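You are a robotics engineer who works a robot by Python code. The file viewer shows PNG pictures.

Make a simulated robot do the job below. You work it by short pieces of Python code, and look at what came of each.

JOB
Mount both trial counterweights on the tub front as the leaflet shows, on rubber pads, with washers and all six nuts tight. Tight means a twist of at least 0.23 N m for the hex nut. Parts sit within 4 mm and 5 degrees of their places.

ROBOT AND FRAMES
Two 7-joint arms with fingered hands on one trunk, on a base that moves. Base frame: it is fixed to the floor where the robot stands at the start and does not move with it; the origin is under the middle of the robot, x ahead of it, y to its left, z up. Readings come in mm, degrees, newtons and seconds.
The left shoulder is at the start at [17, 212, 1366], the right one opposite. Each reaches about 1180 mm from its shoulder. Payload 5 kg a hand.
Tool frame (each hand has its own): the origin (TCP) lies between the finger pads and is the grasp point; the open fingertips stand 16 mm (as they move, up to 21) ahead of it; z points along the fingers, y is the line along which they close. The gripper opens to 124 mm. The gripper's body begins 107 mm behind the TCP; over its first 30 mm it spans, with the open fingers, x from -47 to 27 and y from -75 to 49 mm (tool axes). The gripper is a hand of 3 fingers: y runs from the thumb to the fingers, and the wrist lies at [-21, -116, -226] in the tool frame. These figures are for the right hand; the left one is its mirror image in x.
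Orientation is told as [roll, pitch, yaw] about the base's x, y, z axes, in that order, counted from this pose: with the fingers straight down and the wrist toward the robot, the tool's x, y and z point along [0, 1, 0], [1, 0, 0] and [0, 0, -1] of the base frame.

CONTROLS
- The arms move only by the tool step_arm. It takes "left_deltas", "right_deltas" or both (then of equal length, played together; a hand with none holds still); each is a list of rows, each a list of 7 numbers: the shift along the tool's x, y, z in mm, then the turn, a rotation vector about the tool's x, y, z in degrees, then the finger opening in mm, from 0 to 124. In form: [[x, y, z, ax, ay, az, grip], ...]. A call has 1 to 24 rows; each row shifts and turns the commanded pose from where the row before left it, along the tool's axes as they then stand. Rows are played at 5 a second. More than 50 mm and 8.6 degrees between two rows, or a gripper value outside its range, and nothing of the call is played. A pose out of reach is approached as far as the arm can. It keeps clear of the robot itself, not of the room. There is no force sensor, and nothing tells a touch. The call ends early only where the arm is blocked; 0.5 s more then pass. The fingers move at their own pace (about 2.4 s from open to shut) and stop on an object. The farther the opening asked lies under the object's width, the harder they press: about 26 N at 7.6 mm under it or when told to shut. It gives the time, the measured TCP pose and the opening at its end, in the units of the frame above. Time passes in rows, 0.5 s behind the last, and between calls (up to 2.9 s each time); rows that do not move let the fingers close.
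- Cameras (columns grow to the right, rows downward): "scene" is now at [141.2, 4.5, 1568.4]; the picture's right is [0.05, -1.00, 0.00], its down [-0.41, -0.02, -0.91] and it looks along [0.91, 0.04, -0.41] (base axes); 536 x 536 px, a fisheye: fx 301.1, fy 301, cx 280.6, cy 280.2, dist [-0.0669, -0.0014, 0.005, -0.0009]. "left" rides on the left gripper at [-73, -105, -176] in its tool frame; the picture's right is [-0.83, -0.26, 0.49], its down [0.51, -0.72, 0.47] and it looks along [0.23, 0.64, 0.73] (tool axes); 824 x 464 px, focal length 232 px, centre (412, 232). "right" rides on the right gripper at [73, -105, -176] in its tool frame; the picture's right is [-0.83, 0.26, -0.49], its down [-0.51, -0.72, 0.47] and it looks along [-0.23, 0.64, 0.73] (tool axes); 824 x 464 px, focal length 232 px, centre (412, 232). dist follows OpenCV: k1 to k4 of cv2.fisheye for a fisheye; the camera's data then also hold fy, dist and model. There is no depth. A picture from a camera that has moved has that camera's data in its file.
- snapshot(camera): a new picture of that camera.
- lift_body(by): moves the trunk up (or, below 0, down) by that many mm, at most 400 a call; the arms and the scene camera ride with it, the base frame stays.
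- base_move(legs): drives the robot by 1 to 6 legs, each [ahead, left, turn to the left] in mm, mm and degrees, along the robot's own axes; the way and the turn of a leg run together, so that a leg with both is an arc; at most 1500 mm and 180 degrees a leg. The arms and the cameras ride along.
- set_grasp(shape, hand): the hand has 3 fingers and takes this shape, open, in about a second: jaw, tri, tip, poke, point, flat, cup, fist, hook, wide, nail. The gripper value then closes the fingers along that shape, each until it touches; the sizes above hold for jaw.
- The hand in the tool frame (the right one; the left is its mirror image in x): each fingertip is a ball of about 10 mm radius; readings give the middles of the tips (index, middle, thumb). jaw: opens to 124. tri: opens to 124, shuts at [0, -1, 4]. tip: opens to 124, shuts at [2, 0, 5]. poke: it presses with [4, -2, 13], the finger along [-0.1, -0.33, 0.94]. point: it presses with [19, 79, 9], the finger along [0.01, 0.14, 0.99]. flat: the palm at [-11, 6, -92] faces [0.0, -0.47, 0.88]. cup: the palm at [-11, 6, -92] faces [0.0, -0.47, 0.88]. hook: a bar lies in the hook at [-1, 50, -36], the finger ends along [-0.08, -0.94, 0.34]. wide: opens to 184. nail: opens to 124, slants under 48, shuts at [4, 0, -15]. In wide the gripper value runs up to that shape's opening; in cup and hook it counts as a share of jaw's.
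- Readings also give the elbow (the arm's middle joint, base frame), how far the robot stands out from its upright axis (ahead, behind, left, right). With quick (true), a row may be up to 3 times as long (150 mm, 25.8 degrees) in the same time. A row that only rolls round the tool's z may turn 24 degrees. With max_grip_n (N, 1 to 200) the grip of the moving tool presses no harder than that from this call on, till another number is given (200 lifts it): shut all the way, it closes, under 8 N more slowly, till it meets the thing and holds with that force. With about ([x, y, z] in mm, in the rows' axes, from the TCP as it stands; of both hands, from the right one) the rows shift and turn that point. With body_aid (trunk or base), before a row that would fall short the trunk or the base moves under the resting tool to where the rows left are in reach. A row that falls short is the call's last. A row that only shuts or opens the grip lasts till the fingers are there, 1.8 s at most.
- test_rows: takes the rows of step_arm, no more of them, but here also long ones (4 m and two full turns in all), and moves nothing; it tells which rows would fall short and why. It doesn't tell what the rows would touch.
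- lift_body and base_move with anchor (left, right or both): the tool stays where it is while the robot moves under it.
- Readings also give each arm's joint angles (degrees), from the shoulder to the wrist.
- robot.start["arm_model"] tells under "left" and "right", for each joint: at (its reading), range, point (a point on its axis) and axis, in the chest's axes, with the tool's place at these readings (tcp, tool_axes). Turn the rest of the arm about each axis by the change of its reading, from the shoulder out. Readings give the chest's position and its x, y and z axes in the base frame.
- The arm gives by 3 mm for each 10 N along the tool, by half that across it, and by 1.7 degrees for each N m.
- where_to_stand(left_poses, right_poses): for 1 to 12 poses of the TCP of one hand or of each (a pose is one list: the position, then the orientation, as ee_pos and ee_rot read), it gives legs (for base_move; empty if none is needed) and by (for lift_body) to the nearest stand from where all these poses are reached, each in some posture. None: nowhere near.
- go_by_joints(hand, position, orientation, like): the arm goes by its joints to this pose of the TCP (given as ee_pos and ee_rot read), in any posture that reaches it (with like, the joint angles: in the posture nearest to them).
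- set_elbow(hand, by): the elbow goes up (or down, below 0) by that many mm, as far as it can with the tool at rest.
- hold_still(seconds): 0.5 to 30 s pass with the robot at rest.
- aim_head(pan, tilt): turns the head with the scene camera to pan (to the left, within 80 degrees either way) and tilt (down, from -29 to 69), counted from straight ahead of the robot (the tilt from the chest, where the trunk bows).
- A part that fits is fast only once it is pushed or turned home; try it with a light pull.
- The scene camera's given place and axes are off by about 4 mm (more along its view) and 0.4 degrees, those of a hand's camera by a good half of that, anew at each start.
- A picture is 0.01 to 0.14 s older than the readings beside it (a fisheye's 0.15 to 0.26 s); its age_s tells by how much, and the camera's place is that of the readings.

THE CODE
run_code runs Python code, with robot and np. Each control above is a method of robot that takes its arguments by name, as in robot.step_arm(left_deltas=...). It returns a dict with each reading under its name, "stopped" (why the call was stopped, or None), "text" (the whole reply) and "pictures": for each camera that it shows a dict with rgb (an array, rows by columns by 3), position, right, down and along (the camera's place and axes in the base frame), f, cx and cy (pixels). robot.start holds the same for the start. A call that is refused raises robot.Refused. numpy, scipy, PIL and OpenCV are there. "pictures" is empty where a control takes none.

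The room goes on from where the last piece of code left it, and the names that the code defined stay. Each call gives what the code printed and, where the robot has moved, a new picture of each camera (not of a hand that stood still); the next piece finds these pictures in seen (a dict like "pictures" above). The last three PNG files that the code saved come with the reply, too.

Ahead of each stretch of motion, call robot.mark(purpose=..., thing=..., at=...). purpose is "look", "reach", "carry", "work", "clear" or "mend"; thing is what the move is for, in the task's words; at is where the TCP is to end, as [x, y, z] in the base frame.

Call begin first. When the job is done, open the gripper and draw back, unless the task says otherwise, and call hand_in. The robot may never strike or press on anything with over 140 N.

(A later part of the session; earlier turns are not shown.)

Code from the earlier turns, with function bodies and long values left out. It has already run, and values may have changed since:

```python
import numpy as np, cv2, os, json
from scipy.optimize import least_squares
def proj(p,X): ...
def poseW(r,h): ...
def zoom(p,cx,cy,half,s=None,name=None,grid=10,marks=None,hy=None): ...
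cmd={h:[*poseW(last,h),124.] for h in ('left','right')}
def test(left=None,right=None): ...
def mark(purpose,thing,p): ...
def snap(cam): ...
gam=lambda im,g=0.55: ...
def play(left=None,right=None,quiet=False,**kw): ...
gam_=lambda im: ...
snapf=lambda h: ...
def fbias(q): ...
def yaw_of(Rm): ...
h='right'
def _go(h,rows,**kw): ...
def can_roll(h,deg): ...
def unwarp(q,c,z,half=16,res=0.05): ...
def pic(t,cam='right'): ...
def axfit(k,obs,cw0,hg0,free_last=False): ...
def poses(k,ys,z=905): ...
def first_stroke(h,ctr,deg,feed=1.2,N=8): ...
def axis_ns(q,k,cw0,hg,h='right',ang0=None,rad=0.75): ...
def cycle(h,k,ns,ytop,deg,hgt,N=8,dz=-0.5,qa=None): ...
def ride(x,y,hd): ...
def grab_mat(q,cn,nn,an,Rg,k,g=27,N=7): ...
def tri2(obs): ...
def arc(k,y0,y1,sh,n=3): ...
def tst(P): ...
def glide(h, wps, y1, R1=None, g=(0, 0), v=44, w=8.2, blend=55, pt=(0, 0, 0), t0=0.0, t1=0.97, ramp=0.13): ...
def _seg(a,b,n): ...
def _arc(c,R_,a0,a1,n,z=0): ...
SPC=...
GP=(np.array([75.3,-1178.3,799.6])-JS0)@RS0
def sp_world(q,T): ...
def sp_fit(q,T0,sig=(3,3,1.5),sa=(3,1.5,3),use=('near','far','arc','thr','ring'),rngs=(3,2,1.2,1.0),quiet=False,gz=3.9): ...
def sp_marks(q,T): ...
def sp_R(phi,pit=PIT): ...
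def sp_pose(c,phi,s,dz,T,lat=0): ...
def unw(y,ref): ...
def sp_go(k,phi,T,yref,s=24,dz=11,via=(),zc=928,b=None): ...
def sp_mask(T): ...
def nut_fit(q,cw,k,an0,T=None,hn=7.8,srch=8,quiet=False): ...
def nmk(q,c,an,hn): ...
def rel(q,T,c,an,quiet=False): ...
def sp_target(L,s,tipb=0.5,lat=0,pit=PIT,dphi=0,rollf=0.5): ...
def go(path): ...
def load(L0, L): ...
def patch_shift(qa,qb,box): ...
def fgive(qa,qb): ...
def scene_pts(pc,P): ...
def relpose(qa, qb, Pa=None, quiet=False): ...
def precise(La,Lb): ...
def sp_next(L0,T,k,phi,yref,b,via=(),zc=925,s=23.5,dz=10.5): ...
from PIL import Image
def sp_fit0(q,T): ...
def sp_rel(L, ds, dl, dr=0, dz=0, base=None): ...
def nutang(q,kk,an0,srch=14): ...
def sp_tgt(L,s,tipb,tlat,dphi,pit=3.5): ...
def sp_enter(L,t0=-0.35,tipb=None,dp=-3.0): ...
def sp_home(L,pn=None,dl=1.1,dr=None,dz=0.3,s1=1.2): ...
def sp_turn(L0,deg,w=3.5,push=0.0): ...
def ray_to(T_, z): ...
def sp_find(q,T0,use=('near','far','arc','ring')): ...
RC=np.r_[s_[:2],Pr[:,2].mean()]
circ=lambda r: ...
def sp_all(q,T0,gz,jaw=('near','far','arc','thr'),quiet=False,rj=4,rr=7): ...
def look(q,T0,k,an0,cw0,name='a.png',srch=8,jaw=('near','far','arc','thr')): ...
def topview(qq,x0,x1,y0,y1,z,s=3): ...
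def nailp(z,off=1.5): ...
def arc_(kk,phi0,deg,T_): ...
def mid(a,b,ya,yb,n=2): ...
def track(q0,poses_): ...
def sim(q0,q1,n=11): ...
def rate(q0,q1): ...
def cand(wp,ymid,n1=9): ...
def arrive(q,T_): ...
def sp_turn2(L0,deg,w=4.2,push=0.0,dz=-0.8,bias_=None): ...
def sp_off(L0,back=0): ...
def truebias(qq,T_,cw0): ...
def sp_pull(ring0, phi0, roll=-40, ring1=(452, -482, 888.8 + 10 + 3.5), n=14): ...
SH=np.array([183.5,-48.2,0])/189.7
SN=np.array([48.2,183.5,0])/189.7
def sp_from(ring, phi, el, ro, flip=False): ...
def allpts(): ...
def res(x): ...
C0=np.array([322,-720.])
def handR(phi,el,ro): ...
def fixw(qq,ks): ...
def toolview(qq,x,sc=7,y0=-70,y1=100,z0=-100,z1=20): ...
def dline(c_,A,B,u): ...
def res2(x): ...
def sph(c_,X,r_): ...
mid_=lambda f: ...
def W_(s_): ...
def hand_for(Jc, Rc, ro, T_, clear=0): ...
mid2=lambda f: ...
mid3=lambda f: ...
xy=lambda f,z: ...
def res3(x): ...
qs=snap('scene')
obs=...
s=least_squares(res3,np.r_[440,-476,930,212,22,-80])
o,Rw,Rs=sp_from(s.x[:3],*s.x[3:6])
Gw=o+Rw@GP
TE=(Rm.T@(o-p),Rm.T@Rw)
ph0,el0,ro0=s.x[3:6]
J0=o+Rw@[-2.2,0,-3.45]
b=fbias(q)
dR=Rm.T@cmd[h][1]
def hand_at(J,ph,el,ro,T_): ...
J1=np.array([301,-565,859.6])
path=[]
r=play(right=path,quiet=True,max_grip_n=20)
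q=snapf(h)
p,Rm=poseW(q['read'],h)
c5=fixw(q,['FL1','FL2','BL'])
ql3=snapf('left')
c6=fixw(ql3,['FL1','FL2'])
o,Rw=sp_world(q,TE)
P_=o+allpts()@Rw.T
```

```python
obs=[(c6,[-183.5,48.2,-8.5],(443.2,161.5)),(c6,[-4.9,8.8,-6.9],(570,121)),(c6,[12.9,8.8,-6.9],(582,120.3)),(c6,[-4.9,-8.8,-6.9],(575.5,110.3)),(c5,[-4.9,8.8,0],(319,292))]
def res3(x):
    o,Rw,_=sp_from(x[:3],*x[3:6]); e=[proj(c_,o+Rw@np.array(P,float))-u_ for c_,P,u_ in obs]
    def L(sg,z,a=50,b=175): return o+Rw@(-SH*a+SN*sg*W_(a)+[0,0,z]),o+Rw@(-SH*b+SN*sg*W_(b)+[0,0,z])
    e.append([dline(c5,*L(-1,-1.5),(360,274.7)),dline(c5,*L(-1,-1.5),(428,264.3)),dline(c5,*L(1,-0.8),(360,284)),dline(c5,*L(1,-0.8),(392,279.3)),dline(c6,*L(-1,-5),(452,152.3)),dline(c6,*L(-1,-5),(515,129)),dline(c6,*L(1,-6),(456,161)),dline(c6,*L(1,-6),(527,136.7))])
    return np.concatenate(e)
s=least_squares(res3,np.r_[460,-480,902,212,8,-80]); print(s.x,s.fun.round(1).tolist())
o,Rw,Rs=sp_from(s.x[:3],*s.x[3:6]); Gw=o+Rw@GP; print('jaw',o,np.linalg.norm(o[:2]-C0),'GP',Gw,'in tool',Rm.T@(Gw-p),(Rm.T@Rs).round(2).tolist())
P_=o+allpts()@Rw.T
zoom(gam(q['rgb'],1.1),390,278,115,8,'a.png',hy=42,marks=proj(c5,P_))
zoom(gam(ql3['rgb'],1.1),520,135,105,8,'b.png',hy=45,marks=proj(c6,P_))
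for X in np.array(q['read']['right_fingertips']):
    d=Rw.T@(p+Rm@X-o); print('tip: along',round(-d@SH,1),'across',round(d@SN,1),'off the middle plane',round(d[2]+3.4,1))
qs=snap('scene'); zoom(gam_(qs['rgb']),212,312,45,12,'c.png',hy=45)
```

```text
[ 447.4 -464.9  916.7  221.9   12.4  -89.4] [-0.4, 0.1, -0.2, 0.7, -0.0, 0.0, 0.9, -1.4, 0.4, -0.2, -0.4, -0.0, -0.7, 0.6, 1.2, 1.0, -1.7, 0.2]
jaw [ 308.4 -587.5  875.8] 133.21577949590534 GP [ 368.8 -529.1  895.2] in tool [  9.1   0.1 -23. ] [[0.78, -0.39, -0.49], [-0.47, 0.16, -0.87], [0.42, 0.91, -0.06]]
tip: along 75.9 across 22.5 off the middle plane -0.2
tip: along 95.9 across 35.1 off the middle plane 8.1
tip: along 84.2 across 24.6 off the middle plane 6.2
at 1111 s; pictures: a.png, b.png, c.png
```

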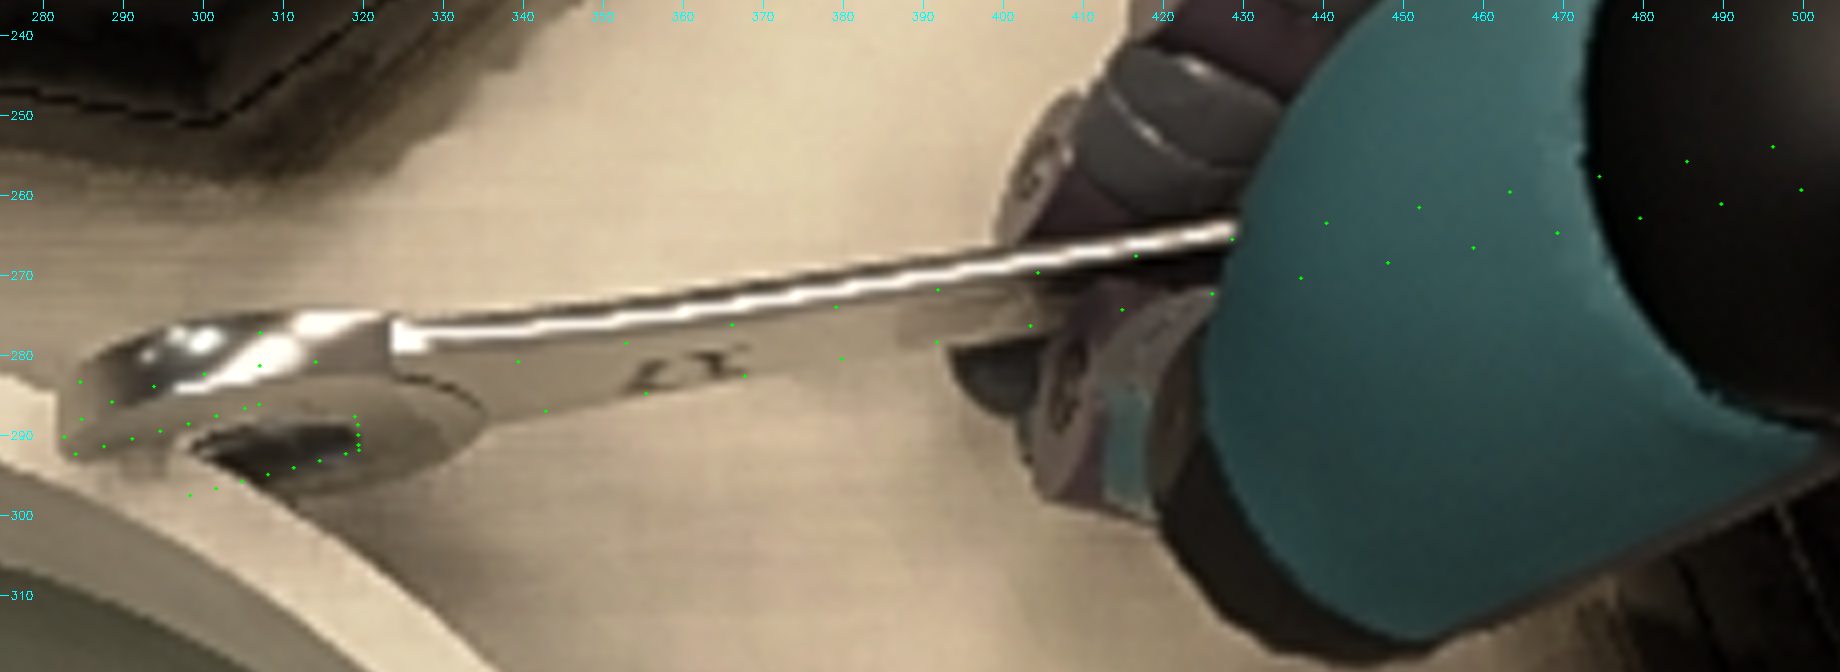

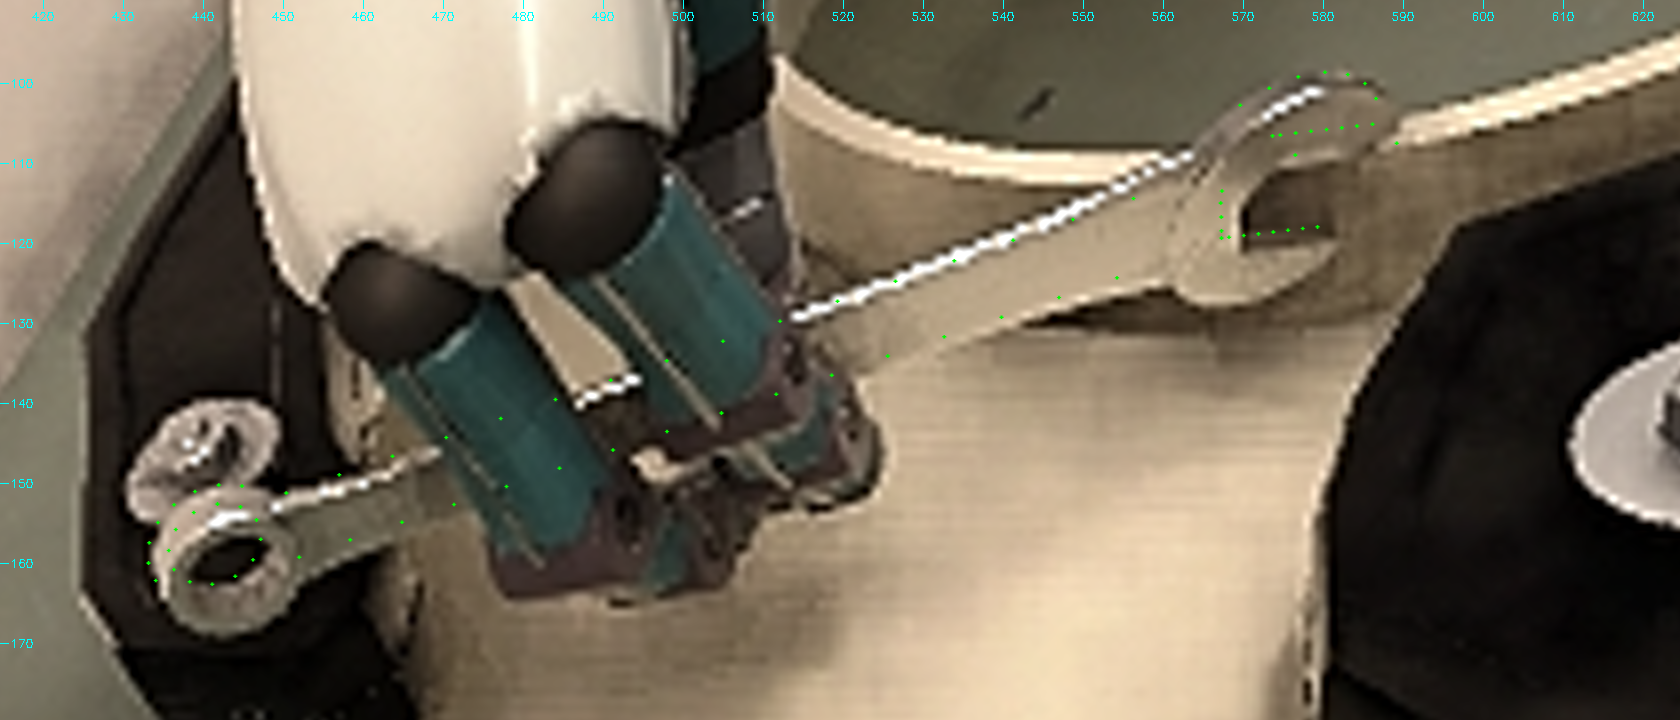

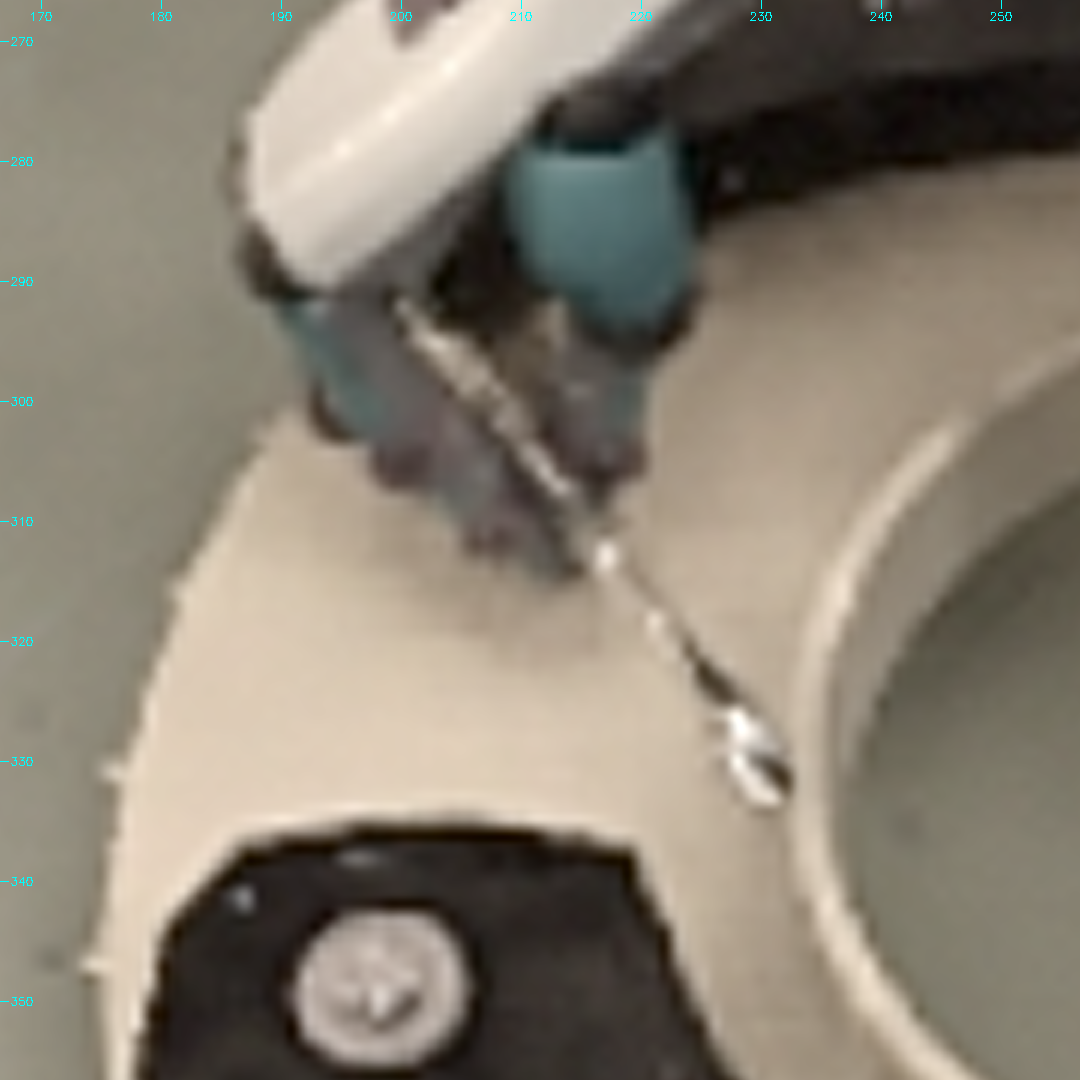

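```python
TE=(Rm.T@(o-p),Rm.T@Rw); ph0,el0,ro0=s.x[3:6]; G0=Gw.copy(); b=fbias(q); dR=Rm.T@cmd[h][1]
def hand_g(G,ph,el,ro,T_):
    _,Rw_,_=sp_from(np.zeros(3),ph,el,ro); o_=G-Rw_@GP; Rh_=Rw_@T_[1].T; return o_-Rh_@T_[0],Rh_,o_,Rw_
G1=np.array([364,-527,911.]); path=[]
for f,g in ((0.03,0.15),(0.12,0.5),(0.28,0.85),(0.46,1),(0.64,1),(0.82,1),(0.95,1),(1,1)):
    P,Rr,o_,Rw_=hand_g(G0+(G1-G0)*g,ph0+(187-ph0)*f,el0,ro0+12*f,TE); path.append([P-b,Rr@dR,0]); print(P.round(1),o_.round(),(o_+Rw_@[-183.5,48.2,-3.5]).round(),round(yaw_of(Rr)))
test(right=path)
mark('mend','spanner',path[-1][0])
q=go(path); p,Rm=poseW(q['read'],h)
c5=fixw(q,['FL1','FL2']); ql3=snapf('left'); c6=fixw(ql3,['FL1','FL2'])
o,Rw=sp_world(q,TE); P_=o+allpts()@Rw.T
zoom(gam(q['rgb'],1.0),390,278,115,8,'a.png',hy=52,marks=proj(c5,P_))
zoom(gam(ql3['rgb'],1.0),530,125,110,8,'b.png',hy=55,marks=proj(c6,P_))
```

```text
[ 372.5 -529.6  873.2] [ 307. -586.  878.] [ 445. -462.  919.] 101
[ 371.1 -529.4  878.9] [ 302. -582.  884.] [ 446. -466.  925.] 97
[ 369.6 -529.9  884.5] [ 295. -575.  889.] [ 450. -473.  930.] 91
[ 368.9 -530.9  887.1] [ 290. -567.  892.] [ 455. -483.  932.] 85
[ 368.7 -532.3  887.3] [ 286. -558.  892.] [ 459. -493.  932.] 78
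[ 368.3 -533.7  887.6] [ 283. -550.  892.] [ 463. -504.  932.] 71
[ 367.8 -534.6  887.8] [ 281. -543.  892.] [ 464. -511.  932.] 66
[ 367.6 -535.   887.9] [ 281. -541.  892.] [ 465. -515.  932.] 64
8 rows: every row is in reach
right fingertips at the last pose, as now bent (base frame): [[1170.0, -271.0, 886.0], [1193.0, -263.0, 881.0], [1181.0, -270.0, 888.0]]
t 1113.4 yaw 63.8 g 0.0 [[8.8, -5.3, 0.5], [-15.4, -6.0, -0.5], [-3.4, 9.2, -3.3]] bias [ 0.5  1.4 -0. ] dyaw 0.0
right FL1 [ 0.9  0.3 -0. ]
right FL2 [ 0.4 -0.2 -0. ]
[ 0.1 -0.1  1.   0.   0.   0.1]
left FL1 [ 3.8  4.2 -0. ]
left FL2 [ 2.7  3.3 -0. ]
[-1.3 -0.4  1.3 -0.2  0.2 -0.2]
at 1113 s; pictures: scene, right, a.png, b.png
```

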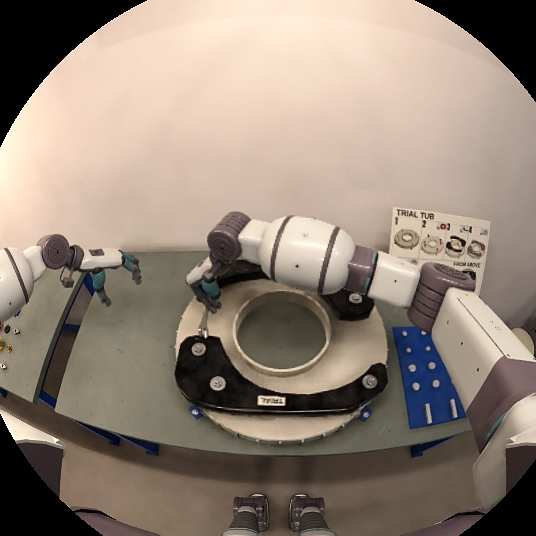

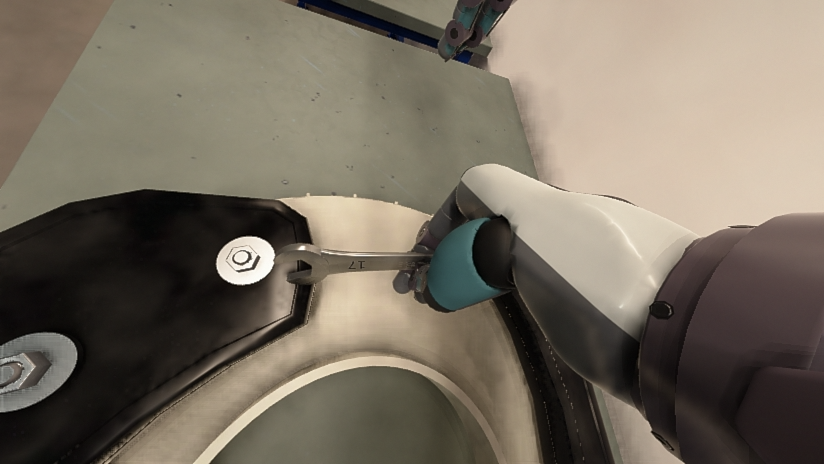

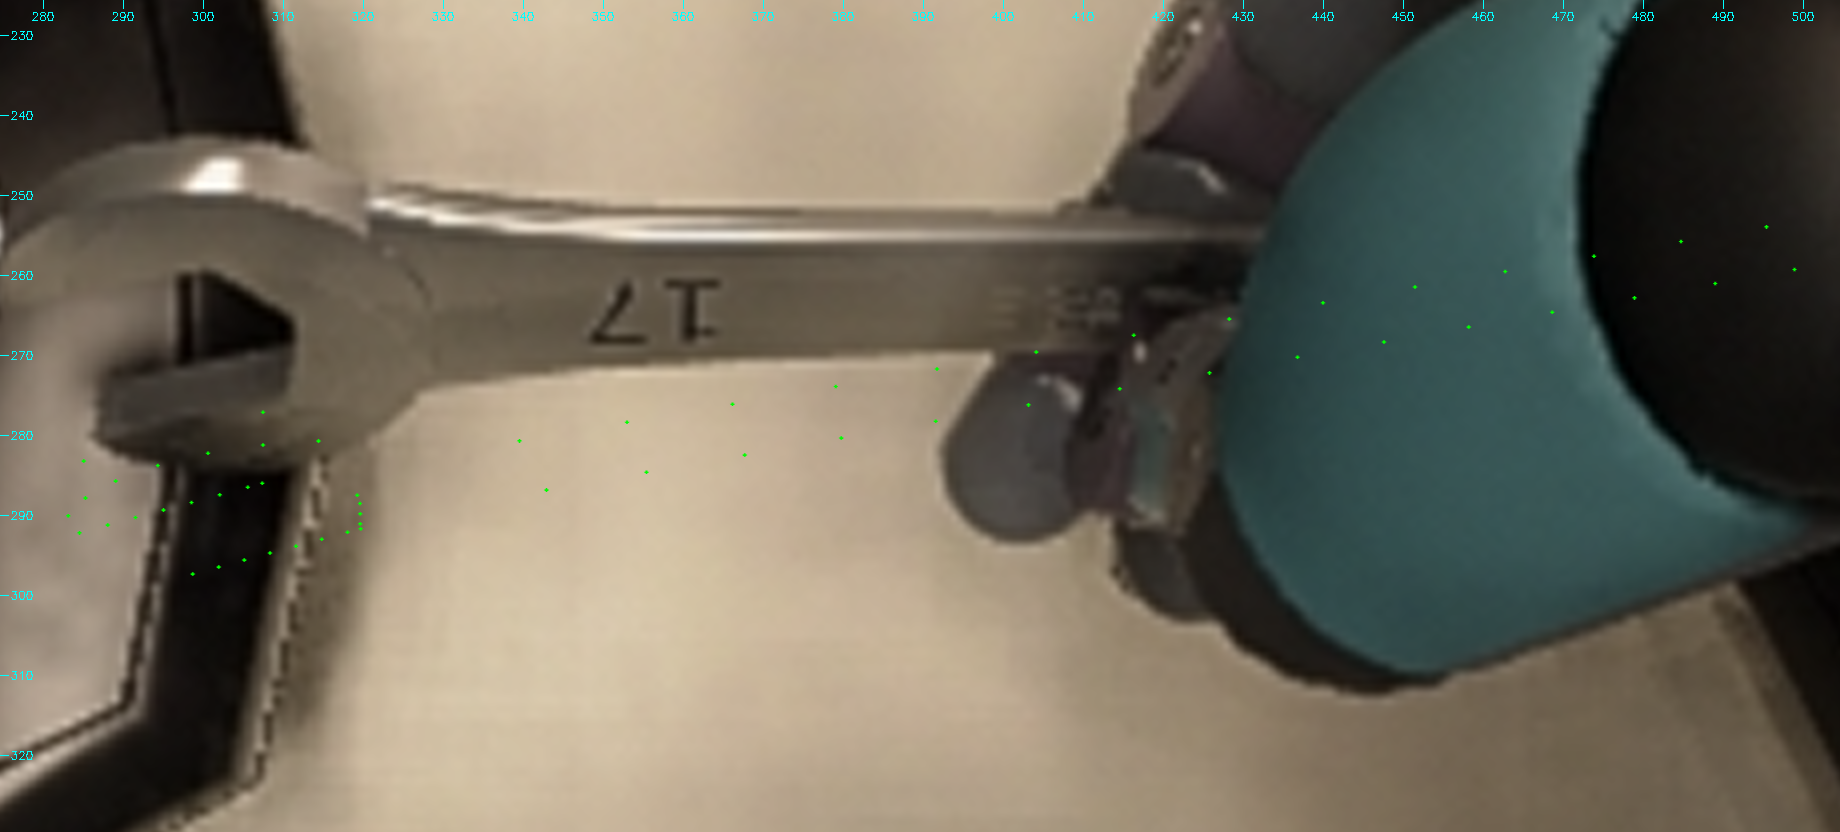

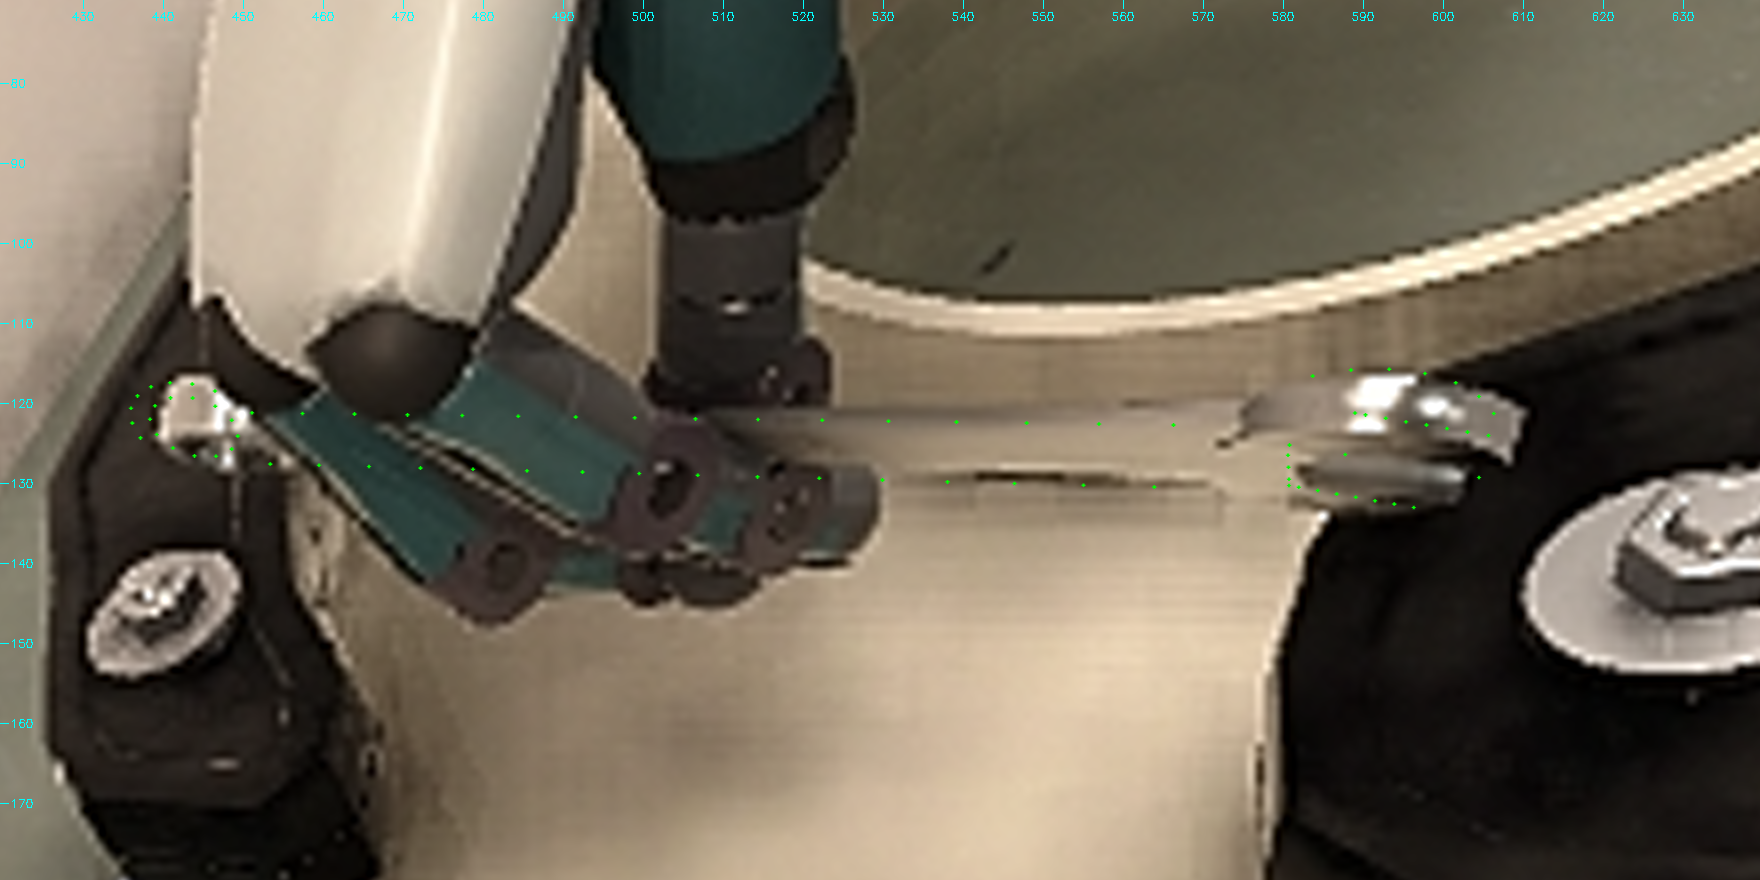

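```python
import linecache, inspect
q=snapf('right'); ql3=snapf('left'); qs=snap('scene')
print(q['read']['text'][:1500])
Image.fromarray(np.vstack([cv2.resize(gam(q['rgb'],0.7),None,fx=1.6,fy=1.6,interpolation=cv2.INTER_CUBIC),cv2.resize(gam(ql3['rgb'],0.7),None,fx=1.6,fy=1.6,interpolation=cv2.INTER_CUBIC)])).save('a.png')
Image.fromarray(cv2.resize(qs['rgb'],None,fx=2,fy=2,interpolation=cv2.INTER_CUBIC)).save('b.png')
```

```text
t: 1113.4
left_ee_pos: [1000.0, -76.9, 966.5]
left_ee_rot: [0.1, -0.6, 1.4]
left_grip_width: 89.8
left_shape: jaw
left_fingertips: [[-8.0, 53.8, 5.0], [14.6, 53.6, 5.1], [-0.4, -54.6, 3.9]]
left_joint angles: [64.4, 79.5, -72.5, 103.9, 94.5, -39.6, -23.8]
left_elbow: [485.9, -219.5, 1308.4]
right_ee_pos: [1176.6, -268.0, 887.8]
right_ee_rot: [6.0, 13.3, 104.8]
right_grip_width: 0.0
right_shape: jaw
right_fingertips: [[8.8, -5.3, 0.5], [-15.4, -6.0, -0.5], [-3.4, 9.2, -3.3]]
right_joint angles: [70.2, 14.8, -80.1, 86.8, 64.3, -65.8, 8.6]
right_elbow: [1365.4, -740.6, 1146.0]
right joints allow a turn about the tool's z of: [180.0, -120.0]
trunk travel left (down, up): [-553.0, 10.0]
robot x, y, heading: [845.7, -796.3, 41.6]
stands out: [681.0, 260.0, 756.0, 378.0]
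chest position: [840.0, -804.9, 1373.9]
chest axes: [[0.7371, 0.6566, -0.16], [-0.6653, 0.7465, -0.0015], [0.1185, 0.1076, 0.9871]]
head pan, tilt: [-0.1, 48.0]
at 1113 s; pictures: a.png, b.png
```

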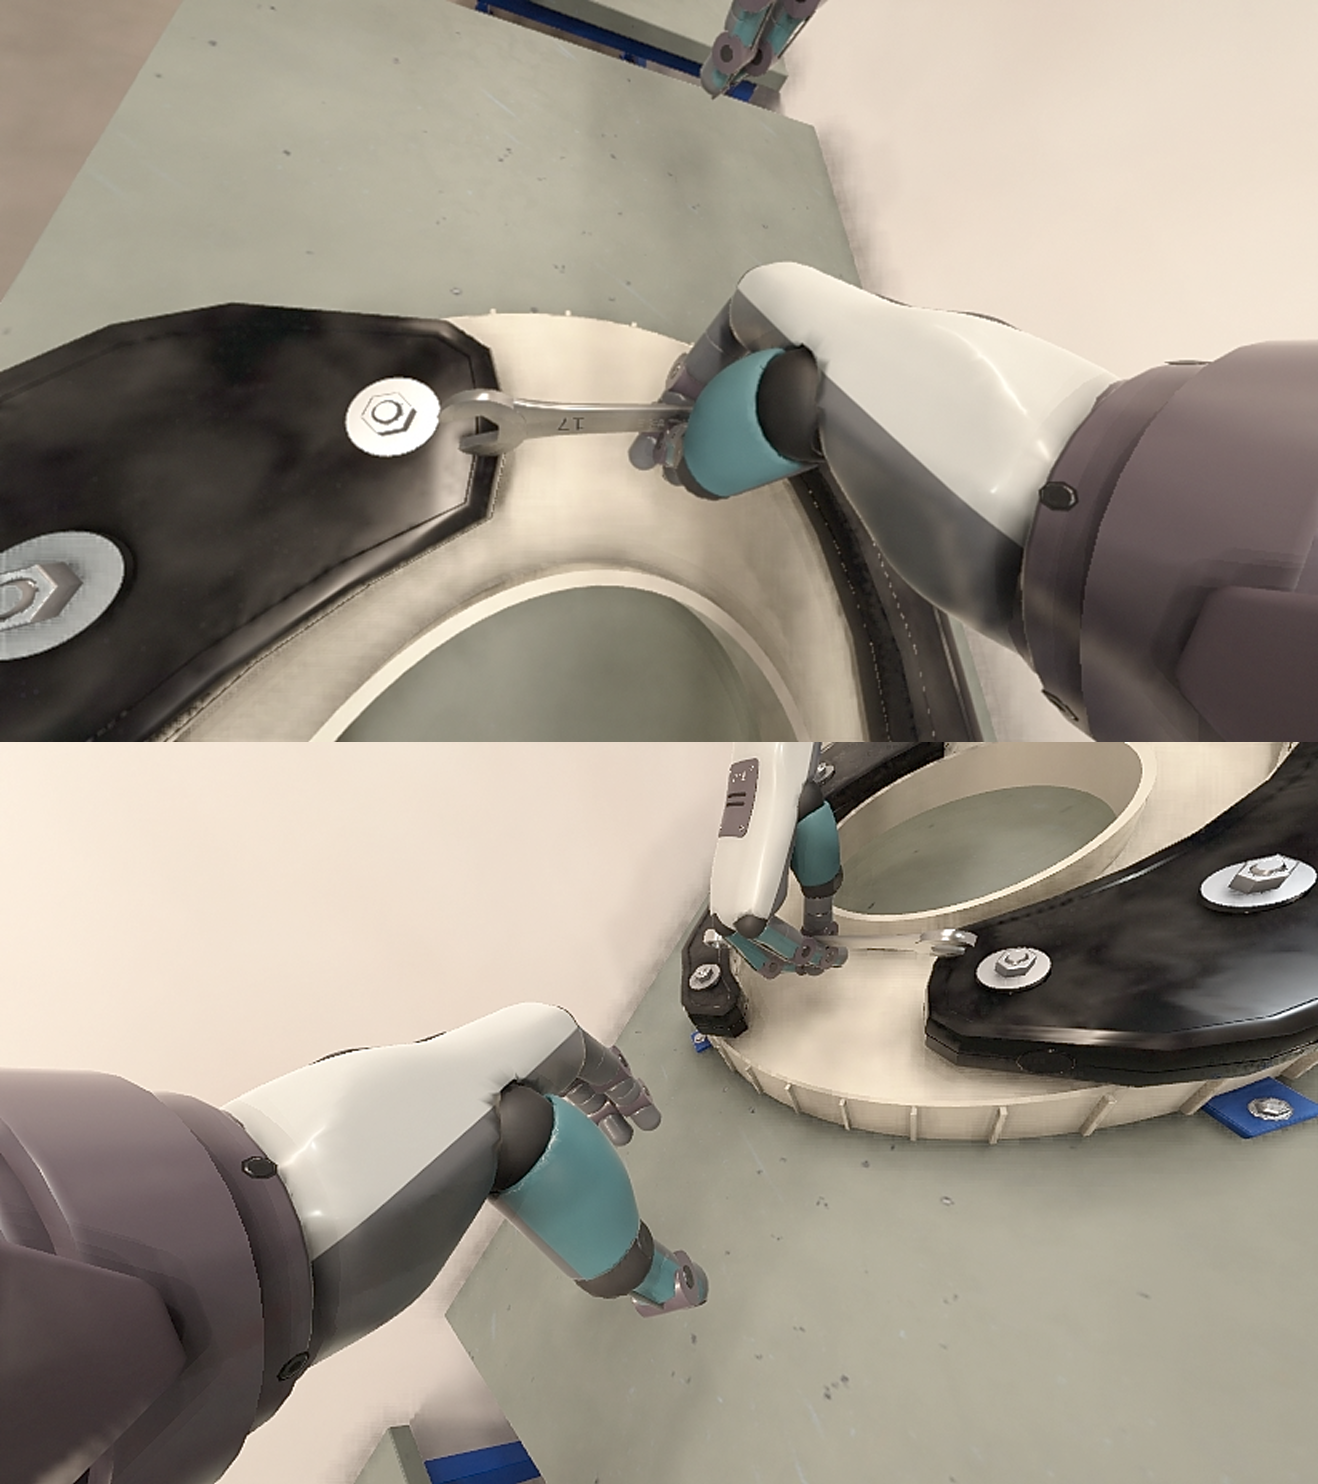

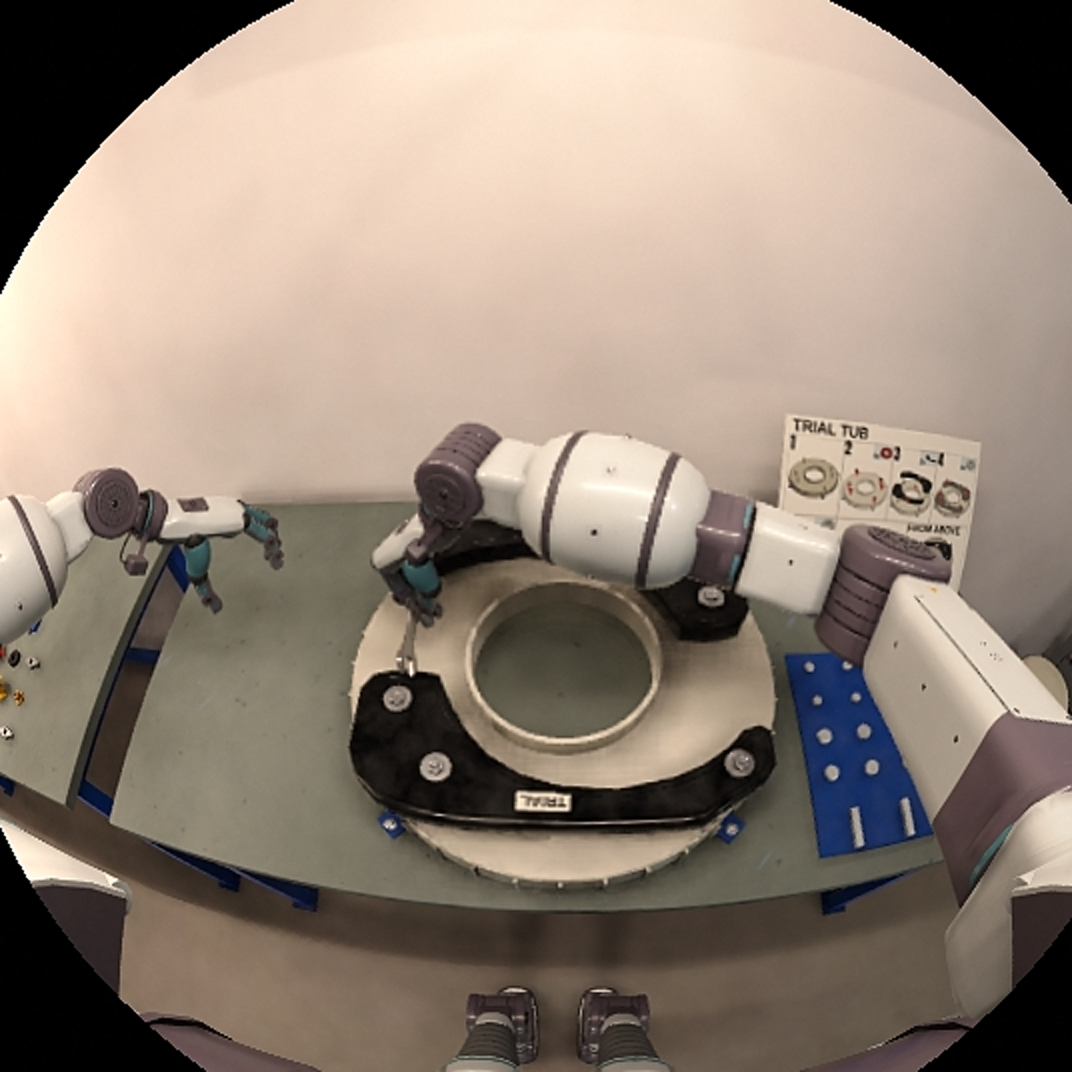

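```python
c5=fixw(q,['FL2','FL1']); c6=fixw(ql3,['FL2','FL1','BL'])
Image.fromarray(gam(zoom(q,360,268,100,9,hy=45),0.7)).save('a.png')
Image.fromarray(gam(zoom(ql3,525,128,100,9,hy=45),0.7)).save('b.png')
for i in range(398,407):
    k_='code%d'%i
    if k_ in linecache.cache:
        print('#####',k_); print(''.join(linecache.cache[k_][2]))
print(SH,SN,GP,RC); print({n_:(SPC[n_][0].round(1),SPC[n_][-1].round(1)) for n_ in SPC})
```

```text
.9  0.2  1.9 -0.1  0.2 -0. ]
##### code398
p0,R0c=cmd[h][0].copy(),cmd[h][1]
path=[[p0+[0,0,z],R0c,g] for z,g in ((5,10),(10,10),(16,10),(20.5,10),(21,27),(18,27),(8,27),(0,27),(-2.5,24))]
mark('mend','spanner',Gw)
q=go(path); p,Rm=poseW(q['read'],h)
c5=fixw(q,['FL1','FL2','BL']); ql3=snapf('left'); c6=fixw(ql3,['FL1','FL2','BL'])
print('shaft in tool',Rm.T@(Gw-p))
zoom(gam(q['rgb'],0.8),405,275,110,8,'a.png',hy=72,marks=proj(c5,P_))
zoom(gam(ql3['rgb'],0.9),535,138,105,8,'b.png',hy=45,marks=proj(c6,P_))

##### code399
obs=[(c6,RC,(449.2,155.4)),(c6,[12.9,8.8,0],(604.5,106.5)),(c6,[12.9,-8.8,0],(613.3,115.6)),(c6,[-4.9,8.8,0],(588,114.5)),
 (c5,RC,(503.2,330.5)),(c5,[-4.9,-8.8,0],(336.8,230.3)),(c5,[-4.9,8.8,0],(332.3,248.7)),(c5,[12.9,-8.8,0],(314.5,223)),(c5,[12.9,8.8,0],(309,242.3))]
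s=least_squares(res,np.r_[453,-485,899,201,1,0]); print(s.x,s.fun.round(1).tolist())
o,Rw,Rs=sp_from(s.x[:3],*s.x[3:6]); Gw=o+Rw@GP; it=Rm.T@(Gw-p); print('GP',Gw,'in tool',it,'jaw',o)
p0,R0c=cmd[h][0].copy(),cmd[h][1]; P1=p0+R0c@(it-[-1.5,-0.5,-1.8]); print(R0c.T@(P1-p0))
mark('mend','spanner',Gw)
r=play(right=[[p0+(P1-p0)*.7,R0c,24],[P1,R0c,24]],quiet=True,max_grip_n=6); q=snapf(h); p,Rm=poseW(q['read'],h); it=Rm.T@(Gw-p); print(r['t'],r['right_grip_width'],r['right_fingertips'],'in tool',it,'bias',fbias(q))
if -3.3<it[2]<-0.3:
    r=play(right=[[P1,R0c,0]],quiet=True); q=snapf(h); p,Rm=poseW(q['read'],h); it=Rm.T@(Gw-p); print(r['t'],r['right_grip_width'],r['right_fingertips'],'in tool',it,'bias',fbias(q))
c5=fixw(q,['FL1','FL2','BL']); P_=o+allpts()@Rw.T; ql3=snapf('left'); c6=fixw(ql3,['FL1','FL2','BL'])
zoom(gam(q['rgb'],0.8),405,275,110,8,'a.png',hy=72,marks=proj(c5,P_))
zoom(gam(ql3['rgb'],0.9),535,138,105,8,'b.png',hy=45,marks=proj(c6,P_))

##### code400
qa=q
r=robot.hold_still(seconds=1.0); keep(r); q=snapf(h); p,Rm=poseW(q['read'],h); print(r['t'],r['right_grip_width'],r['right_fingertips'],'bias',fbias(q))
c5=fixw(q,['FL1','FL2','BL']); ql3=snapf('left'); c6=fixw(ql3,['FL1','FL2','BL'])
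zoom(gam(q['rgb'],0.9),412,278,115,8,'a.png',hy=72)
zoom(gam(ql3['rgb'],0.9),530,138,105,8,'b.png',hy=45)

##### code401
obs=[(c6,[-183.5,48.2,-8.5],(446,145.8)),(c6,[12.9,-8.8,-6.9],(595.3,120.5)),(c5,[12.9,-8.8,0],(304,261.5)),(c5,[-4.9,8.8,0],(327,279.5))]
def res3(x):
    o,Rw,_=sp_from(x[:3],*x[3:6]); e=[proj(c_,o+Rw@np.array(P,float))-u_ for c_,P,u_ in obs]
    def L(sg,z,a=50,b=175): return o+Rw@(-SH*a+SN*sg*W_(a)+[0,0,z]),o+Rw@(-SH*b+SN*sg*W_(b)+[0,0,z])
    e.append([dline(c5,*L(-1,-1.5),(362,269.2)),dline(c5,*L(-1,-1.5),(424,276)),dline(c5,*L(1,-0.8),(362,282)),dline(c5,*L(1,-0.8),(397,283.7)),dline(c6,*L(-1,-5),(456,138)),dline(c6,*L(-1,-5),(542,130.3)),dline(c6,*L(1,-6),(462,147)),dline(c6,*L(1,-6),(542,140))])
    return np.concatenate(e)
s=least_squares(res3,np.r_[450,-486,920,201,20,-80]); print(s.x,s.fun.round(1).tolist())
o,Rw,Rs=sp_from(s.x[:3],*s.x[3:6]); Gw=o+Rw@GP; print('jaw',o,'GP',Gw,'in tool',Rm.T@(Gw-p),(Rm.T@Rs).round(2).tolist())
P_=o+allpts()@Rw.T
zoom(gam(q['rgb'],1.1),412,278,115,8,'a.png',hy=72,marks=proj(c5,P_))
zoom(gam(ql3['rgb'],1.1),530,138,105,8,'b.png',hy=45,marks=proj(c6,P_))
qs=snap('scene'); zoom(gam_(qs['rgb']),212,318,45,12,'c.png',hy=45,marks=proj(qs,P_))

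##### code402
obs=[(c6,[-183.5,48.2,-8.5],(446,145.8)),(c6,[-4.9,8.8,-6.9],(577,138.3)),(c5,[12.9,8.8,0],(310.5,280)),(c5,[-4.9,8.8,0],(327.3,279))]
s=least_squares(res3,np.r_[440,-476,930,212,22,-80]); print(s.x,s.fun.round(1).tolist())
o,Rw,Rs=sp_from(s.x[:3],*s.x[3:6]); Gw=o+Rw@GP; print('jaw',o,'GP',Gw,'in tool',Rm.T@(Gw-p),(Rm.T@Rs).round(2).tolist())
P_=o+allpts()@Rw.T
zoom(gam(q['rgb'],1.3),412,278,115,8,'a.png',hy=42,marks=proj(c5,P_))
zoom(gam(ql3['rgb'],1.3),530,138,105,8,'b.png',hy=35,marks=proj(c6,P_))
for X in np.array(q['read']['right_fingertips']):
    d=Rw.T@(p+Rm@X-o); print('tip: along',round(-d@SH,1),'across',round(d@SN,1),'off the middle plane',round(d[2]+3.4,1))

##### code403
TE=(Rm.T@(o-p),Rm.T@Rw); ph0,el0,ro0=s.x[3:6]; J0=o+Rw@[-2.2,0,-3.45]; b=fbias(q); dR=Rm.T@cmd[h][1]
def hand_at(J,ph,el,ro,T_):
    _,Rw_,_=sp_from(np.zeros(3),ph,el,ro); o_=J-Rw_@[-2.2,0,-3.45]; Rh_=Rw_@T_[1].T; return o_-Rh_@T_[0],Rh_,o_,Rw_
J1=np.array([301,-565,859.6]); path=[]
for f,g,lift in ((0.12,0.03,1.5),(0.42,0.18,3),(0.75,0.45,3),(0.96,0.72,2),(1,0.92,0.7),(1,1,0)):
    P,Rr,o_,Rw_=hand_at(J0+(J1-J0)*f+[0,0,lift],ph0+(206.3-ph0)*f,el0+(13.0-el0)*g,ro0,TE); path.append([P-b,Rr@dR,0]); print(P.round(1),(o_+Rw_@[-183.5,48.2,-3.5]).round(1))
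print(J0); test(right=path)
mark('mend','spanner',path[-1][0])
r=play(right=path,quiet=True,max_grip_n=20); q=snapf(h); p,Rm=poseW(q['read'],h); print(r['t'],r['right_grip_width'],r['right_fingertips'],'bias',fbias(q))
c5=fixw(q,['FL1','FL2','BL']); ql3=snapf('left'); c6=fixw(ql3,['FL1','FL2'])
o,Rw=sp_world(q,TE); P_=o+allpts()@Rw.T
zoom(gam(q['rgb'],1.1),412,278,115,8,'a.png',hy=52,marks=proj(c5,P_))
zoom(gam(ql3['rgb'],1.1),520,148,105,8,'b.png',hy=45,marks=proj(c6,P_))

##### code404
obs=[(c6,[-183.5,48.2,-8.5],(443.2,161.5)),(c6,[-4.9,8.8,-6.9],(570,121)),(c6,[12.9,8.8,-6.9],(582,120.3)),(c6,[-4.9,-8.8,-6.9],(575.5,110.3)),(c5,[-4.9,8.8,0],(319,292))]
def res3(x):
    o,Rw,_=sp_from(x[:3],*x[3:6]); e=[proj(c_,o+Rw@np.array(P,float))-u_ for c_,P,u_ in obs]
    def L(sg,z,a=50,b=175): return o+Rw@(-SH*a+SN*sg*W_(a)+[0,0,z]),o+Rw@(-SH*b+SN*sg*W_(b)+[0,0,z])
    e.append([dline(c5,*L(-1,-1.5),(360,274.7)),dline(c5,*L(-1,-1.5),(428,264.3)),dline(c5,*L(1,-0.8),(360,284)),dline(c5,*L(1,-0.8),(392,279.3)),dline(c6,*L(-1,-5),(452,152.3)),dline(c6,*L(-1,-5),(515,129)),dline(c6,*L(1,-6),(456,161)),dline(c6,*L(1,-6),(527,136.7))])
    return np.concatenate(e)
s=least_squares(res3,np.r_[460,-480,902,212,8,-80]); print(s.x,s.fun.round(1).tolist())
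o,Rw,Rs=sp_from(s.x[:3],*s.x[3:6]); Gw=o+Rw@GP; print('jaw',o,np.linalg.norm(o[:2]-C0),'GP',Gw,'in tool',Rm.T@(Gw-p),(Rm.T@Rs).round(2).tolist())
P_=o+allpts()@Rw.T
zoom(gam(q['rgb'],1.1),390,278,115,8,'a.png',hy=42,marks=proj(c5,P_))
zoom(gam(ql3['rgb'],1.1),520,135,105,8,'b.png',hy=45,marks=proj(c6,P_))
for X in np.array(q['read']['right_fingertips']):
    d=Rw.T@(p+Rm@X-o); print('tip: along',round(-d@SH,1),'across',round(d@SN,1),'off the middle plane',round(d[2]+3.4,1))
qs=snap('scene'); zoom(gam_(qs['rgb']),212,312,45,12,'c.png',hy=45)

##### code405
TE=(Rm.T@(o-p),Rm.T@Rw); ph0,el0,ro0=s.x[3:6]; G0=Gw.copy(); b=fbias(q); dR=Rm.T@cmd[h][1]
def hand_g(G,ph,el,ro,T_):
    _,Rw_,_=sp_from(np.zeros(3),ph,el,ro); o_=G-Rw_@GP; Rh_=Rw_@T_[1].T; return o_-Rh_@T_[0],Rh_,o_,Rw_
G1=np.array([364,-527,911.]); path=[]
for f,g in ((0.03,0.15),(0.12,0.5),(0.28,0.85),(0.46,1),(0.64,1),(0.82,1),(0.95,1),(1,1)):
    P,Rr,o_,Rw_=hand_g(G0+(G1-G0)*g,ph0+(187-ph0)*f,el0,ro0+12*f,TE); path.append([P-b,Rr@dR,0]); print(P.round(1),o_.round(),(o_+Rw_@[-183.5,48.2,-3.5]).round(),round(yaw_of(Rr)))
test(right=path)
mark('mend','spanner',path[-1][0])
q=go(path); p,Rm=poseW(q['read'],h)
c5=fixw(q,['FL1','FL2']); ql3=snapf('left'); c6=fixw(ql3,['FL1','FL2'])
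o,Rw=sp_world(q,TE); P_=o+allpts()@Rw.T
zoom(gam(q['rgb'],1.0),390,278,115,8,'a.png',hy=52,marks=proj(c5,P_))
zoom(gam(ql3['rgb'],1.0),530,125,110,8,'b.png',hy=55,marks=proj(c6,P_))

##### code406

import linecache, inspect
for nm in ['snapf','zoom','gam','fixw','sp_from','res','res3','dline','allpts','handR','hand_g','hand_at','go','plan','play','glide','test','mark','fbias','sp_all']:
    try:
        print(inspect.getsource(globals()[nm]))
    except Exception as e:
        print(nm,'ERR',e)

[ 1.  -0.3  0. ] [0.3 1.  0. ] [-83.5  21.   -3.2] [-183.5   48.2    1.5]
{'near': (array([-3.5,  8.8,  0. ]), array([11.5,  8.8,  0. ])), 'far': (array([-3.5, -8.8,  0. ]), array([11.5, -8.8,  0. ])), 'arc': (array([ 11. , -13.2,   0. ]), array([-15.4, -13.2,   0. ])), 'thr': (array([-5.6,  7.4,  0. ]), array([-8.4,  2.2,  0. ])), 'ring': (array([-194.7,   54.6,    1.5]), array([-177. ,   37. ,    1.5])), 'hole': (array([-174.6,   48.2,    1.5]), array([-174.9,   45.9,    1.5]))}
at 1113 s; pictures: a.png, b.png
```

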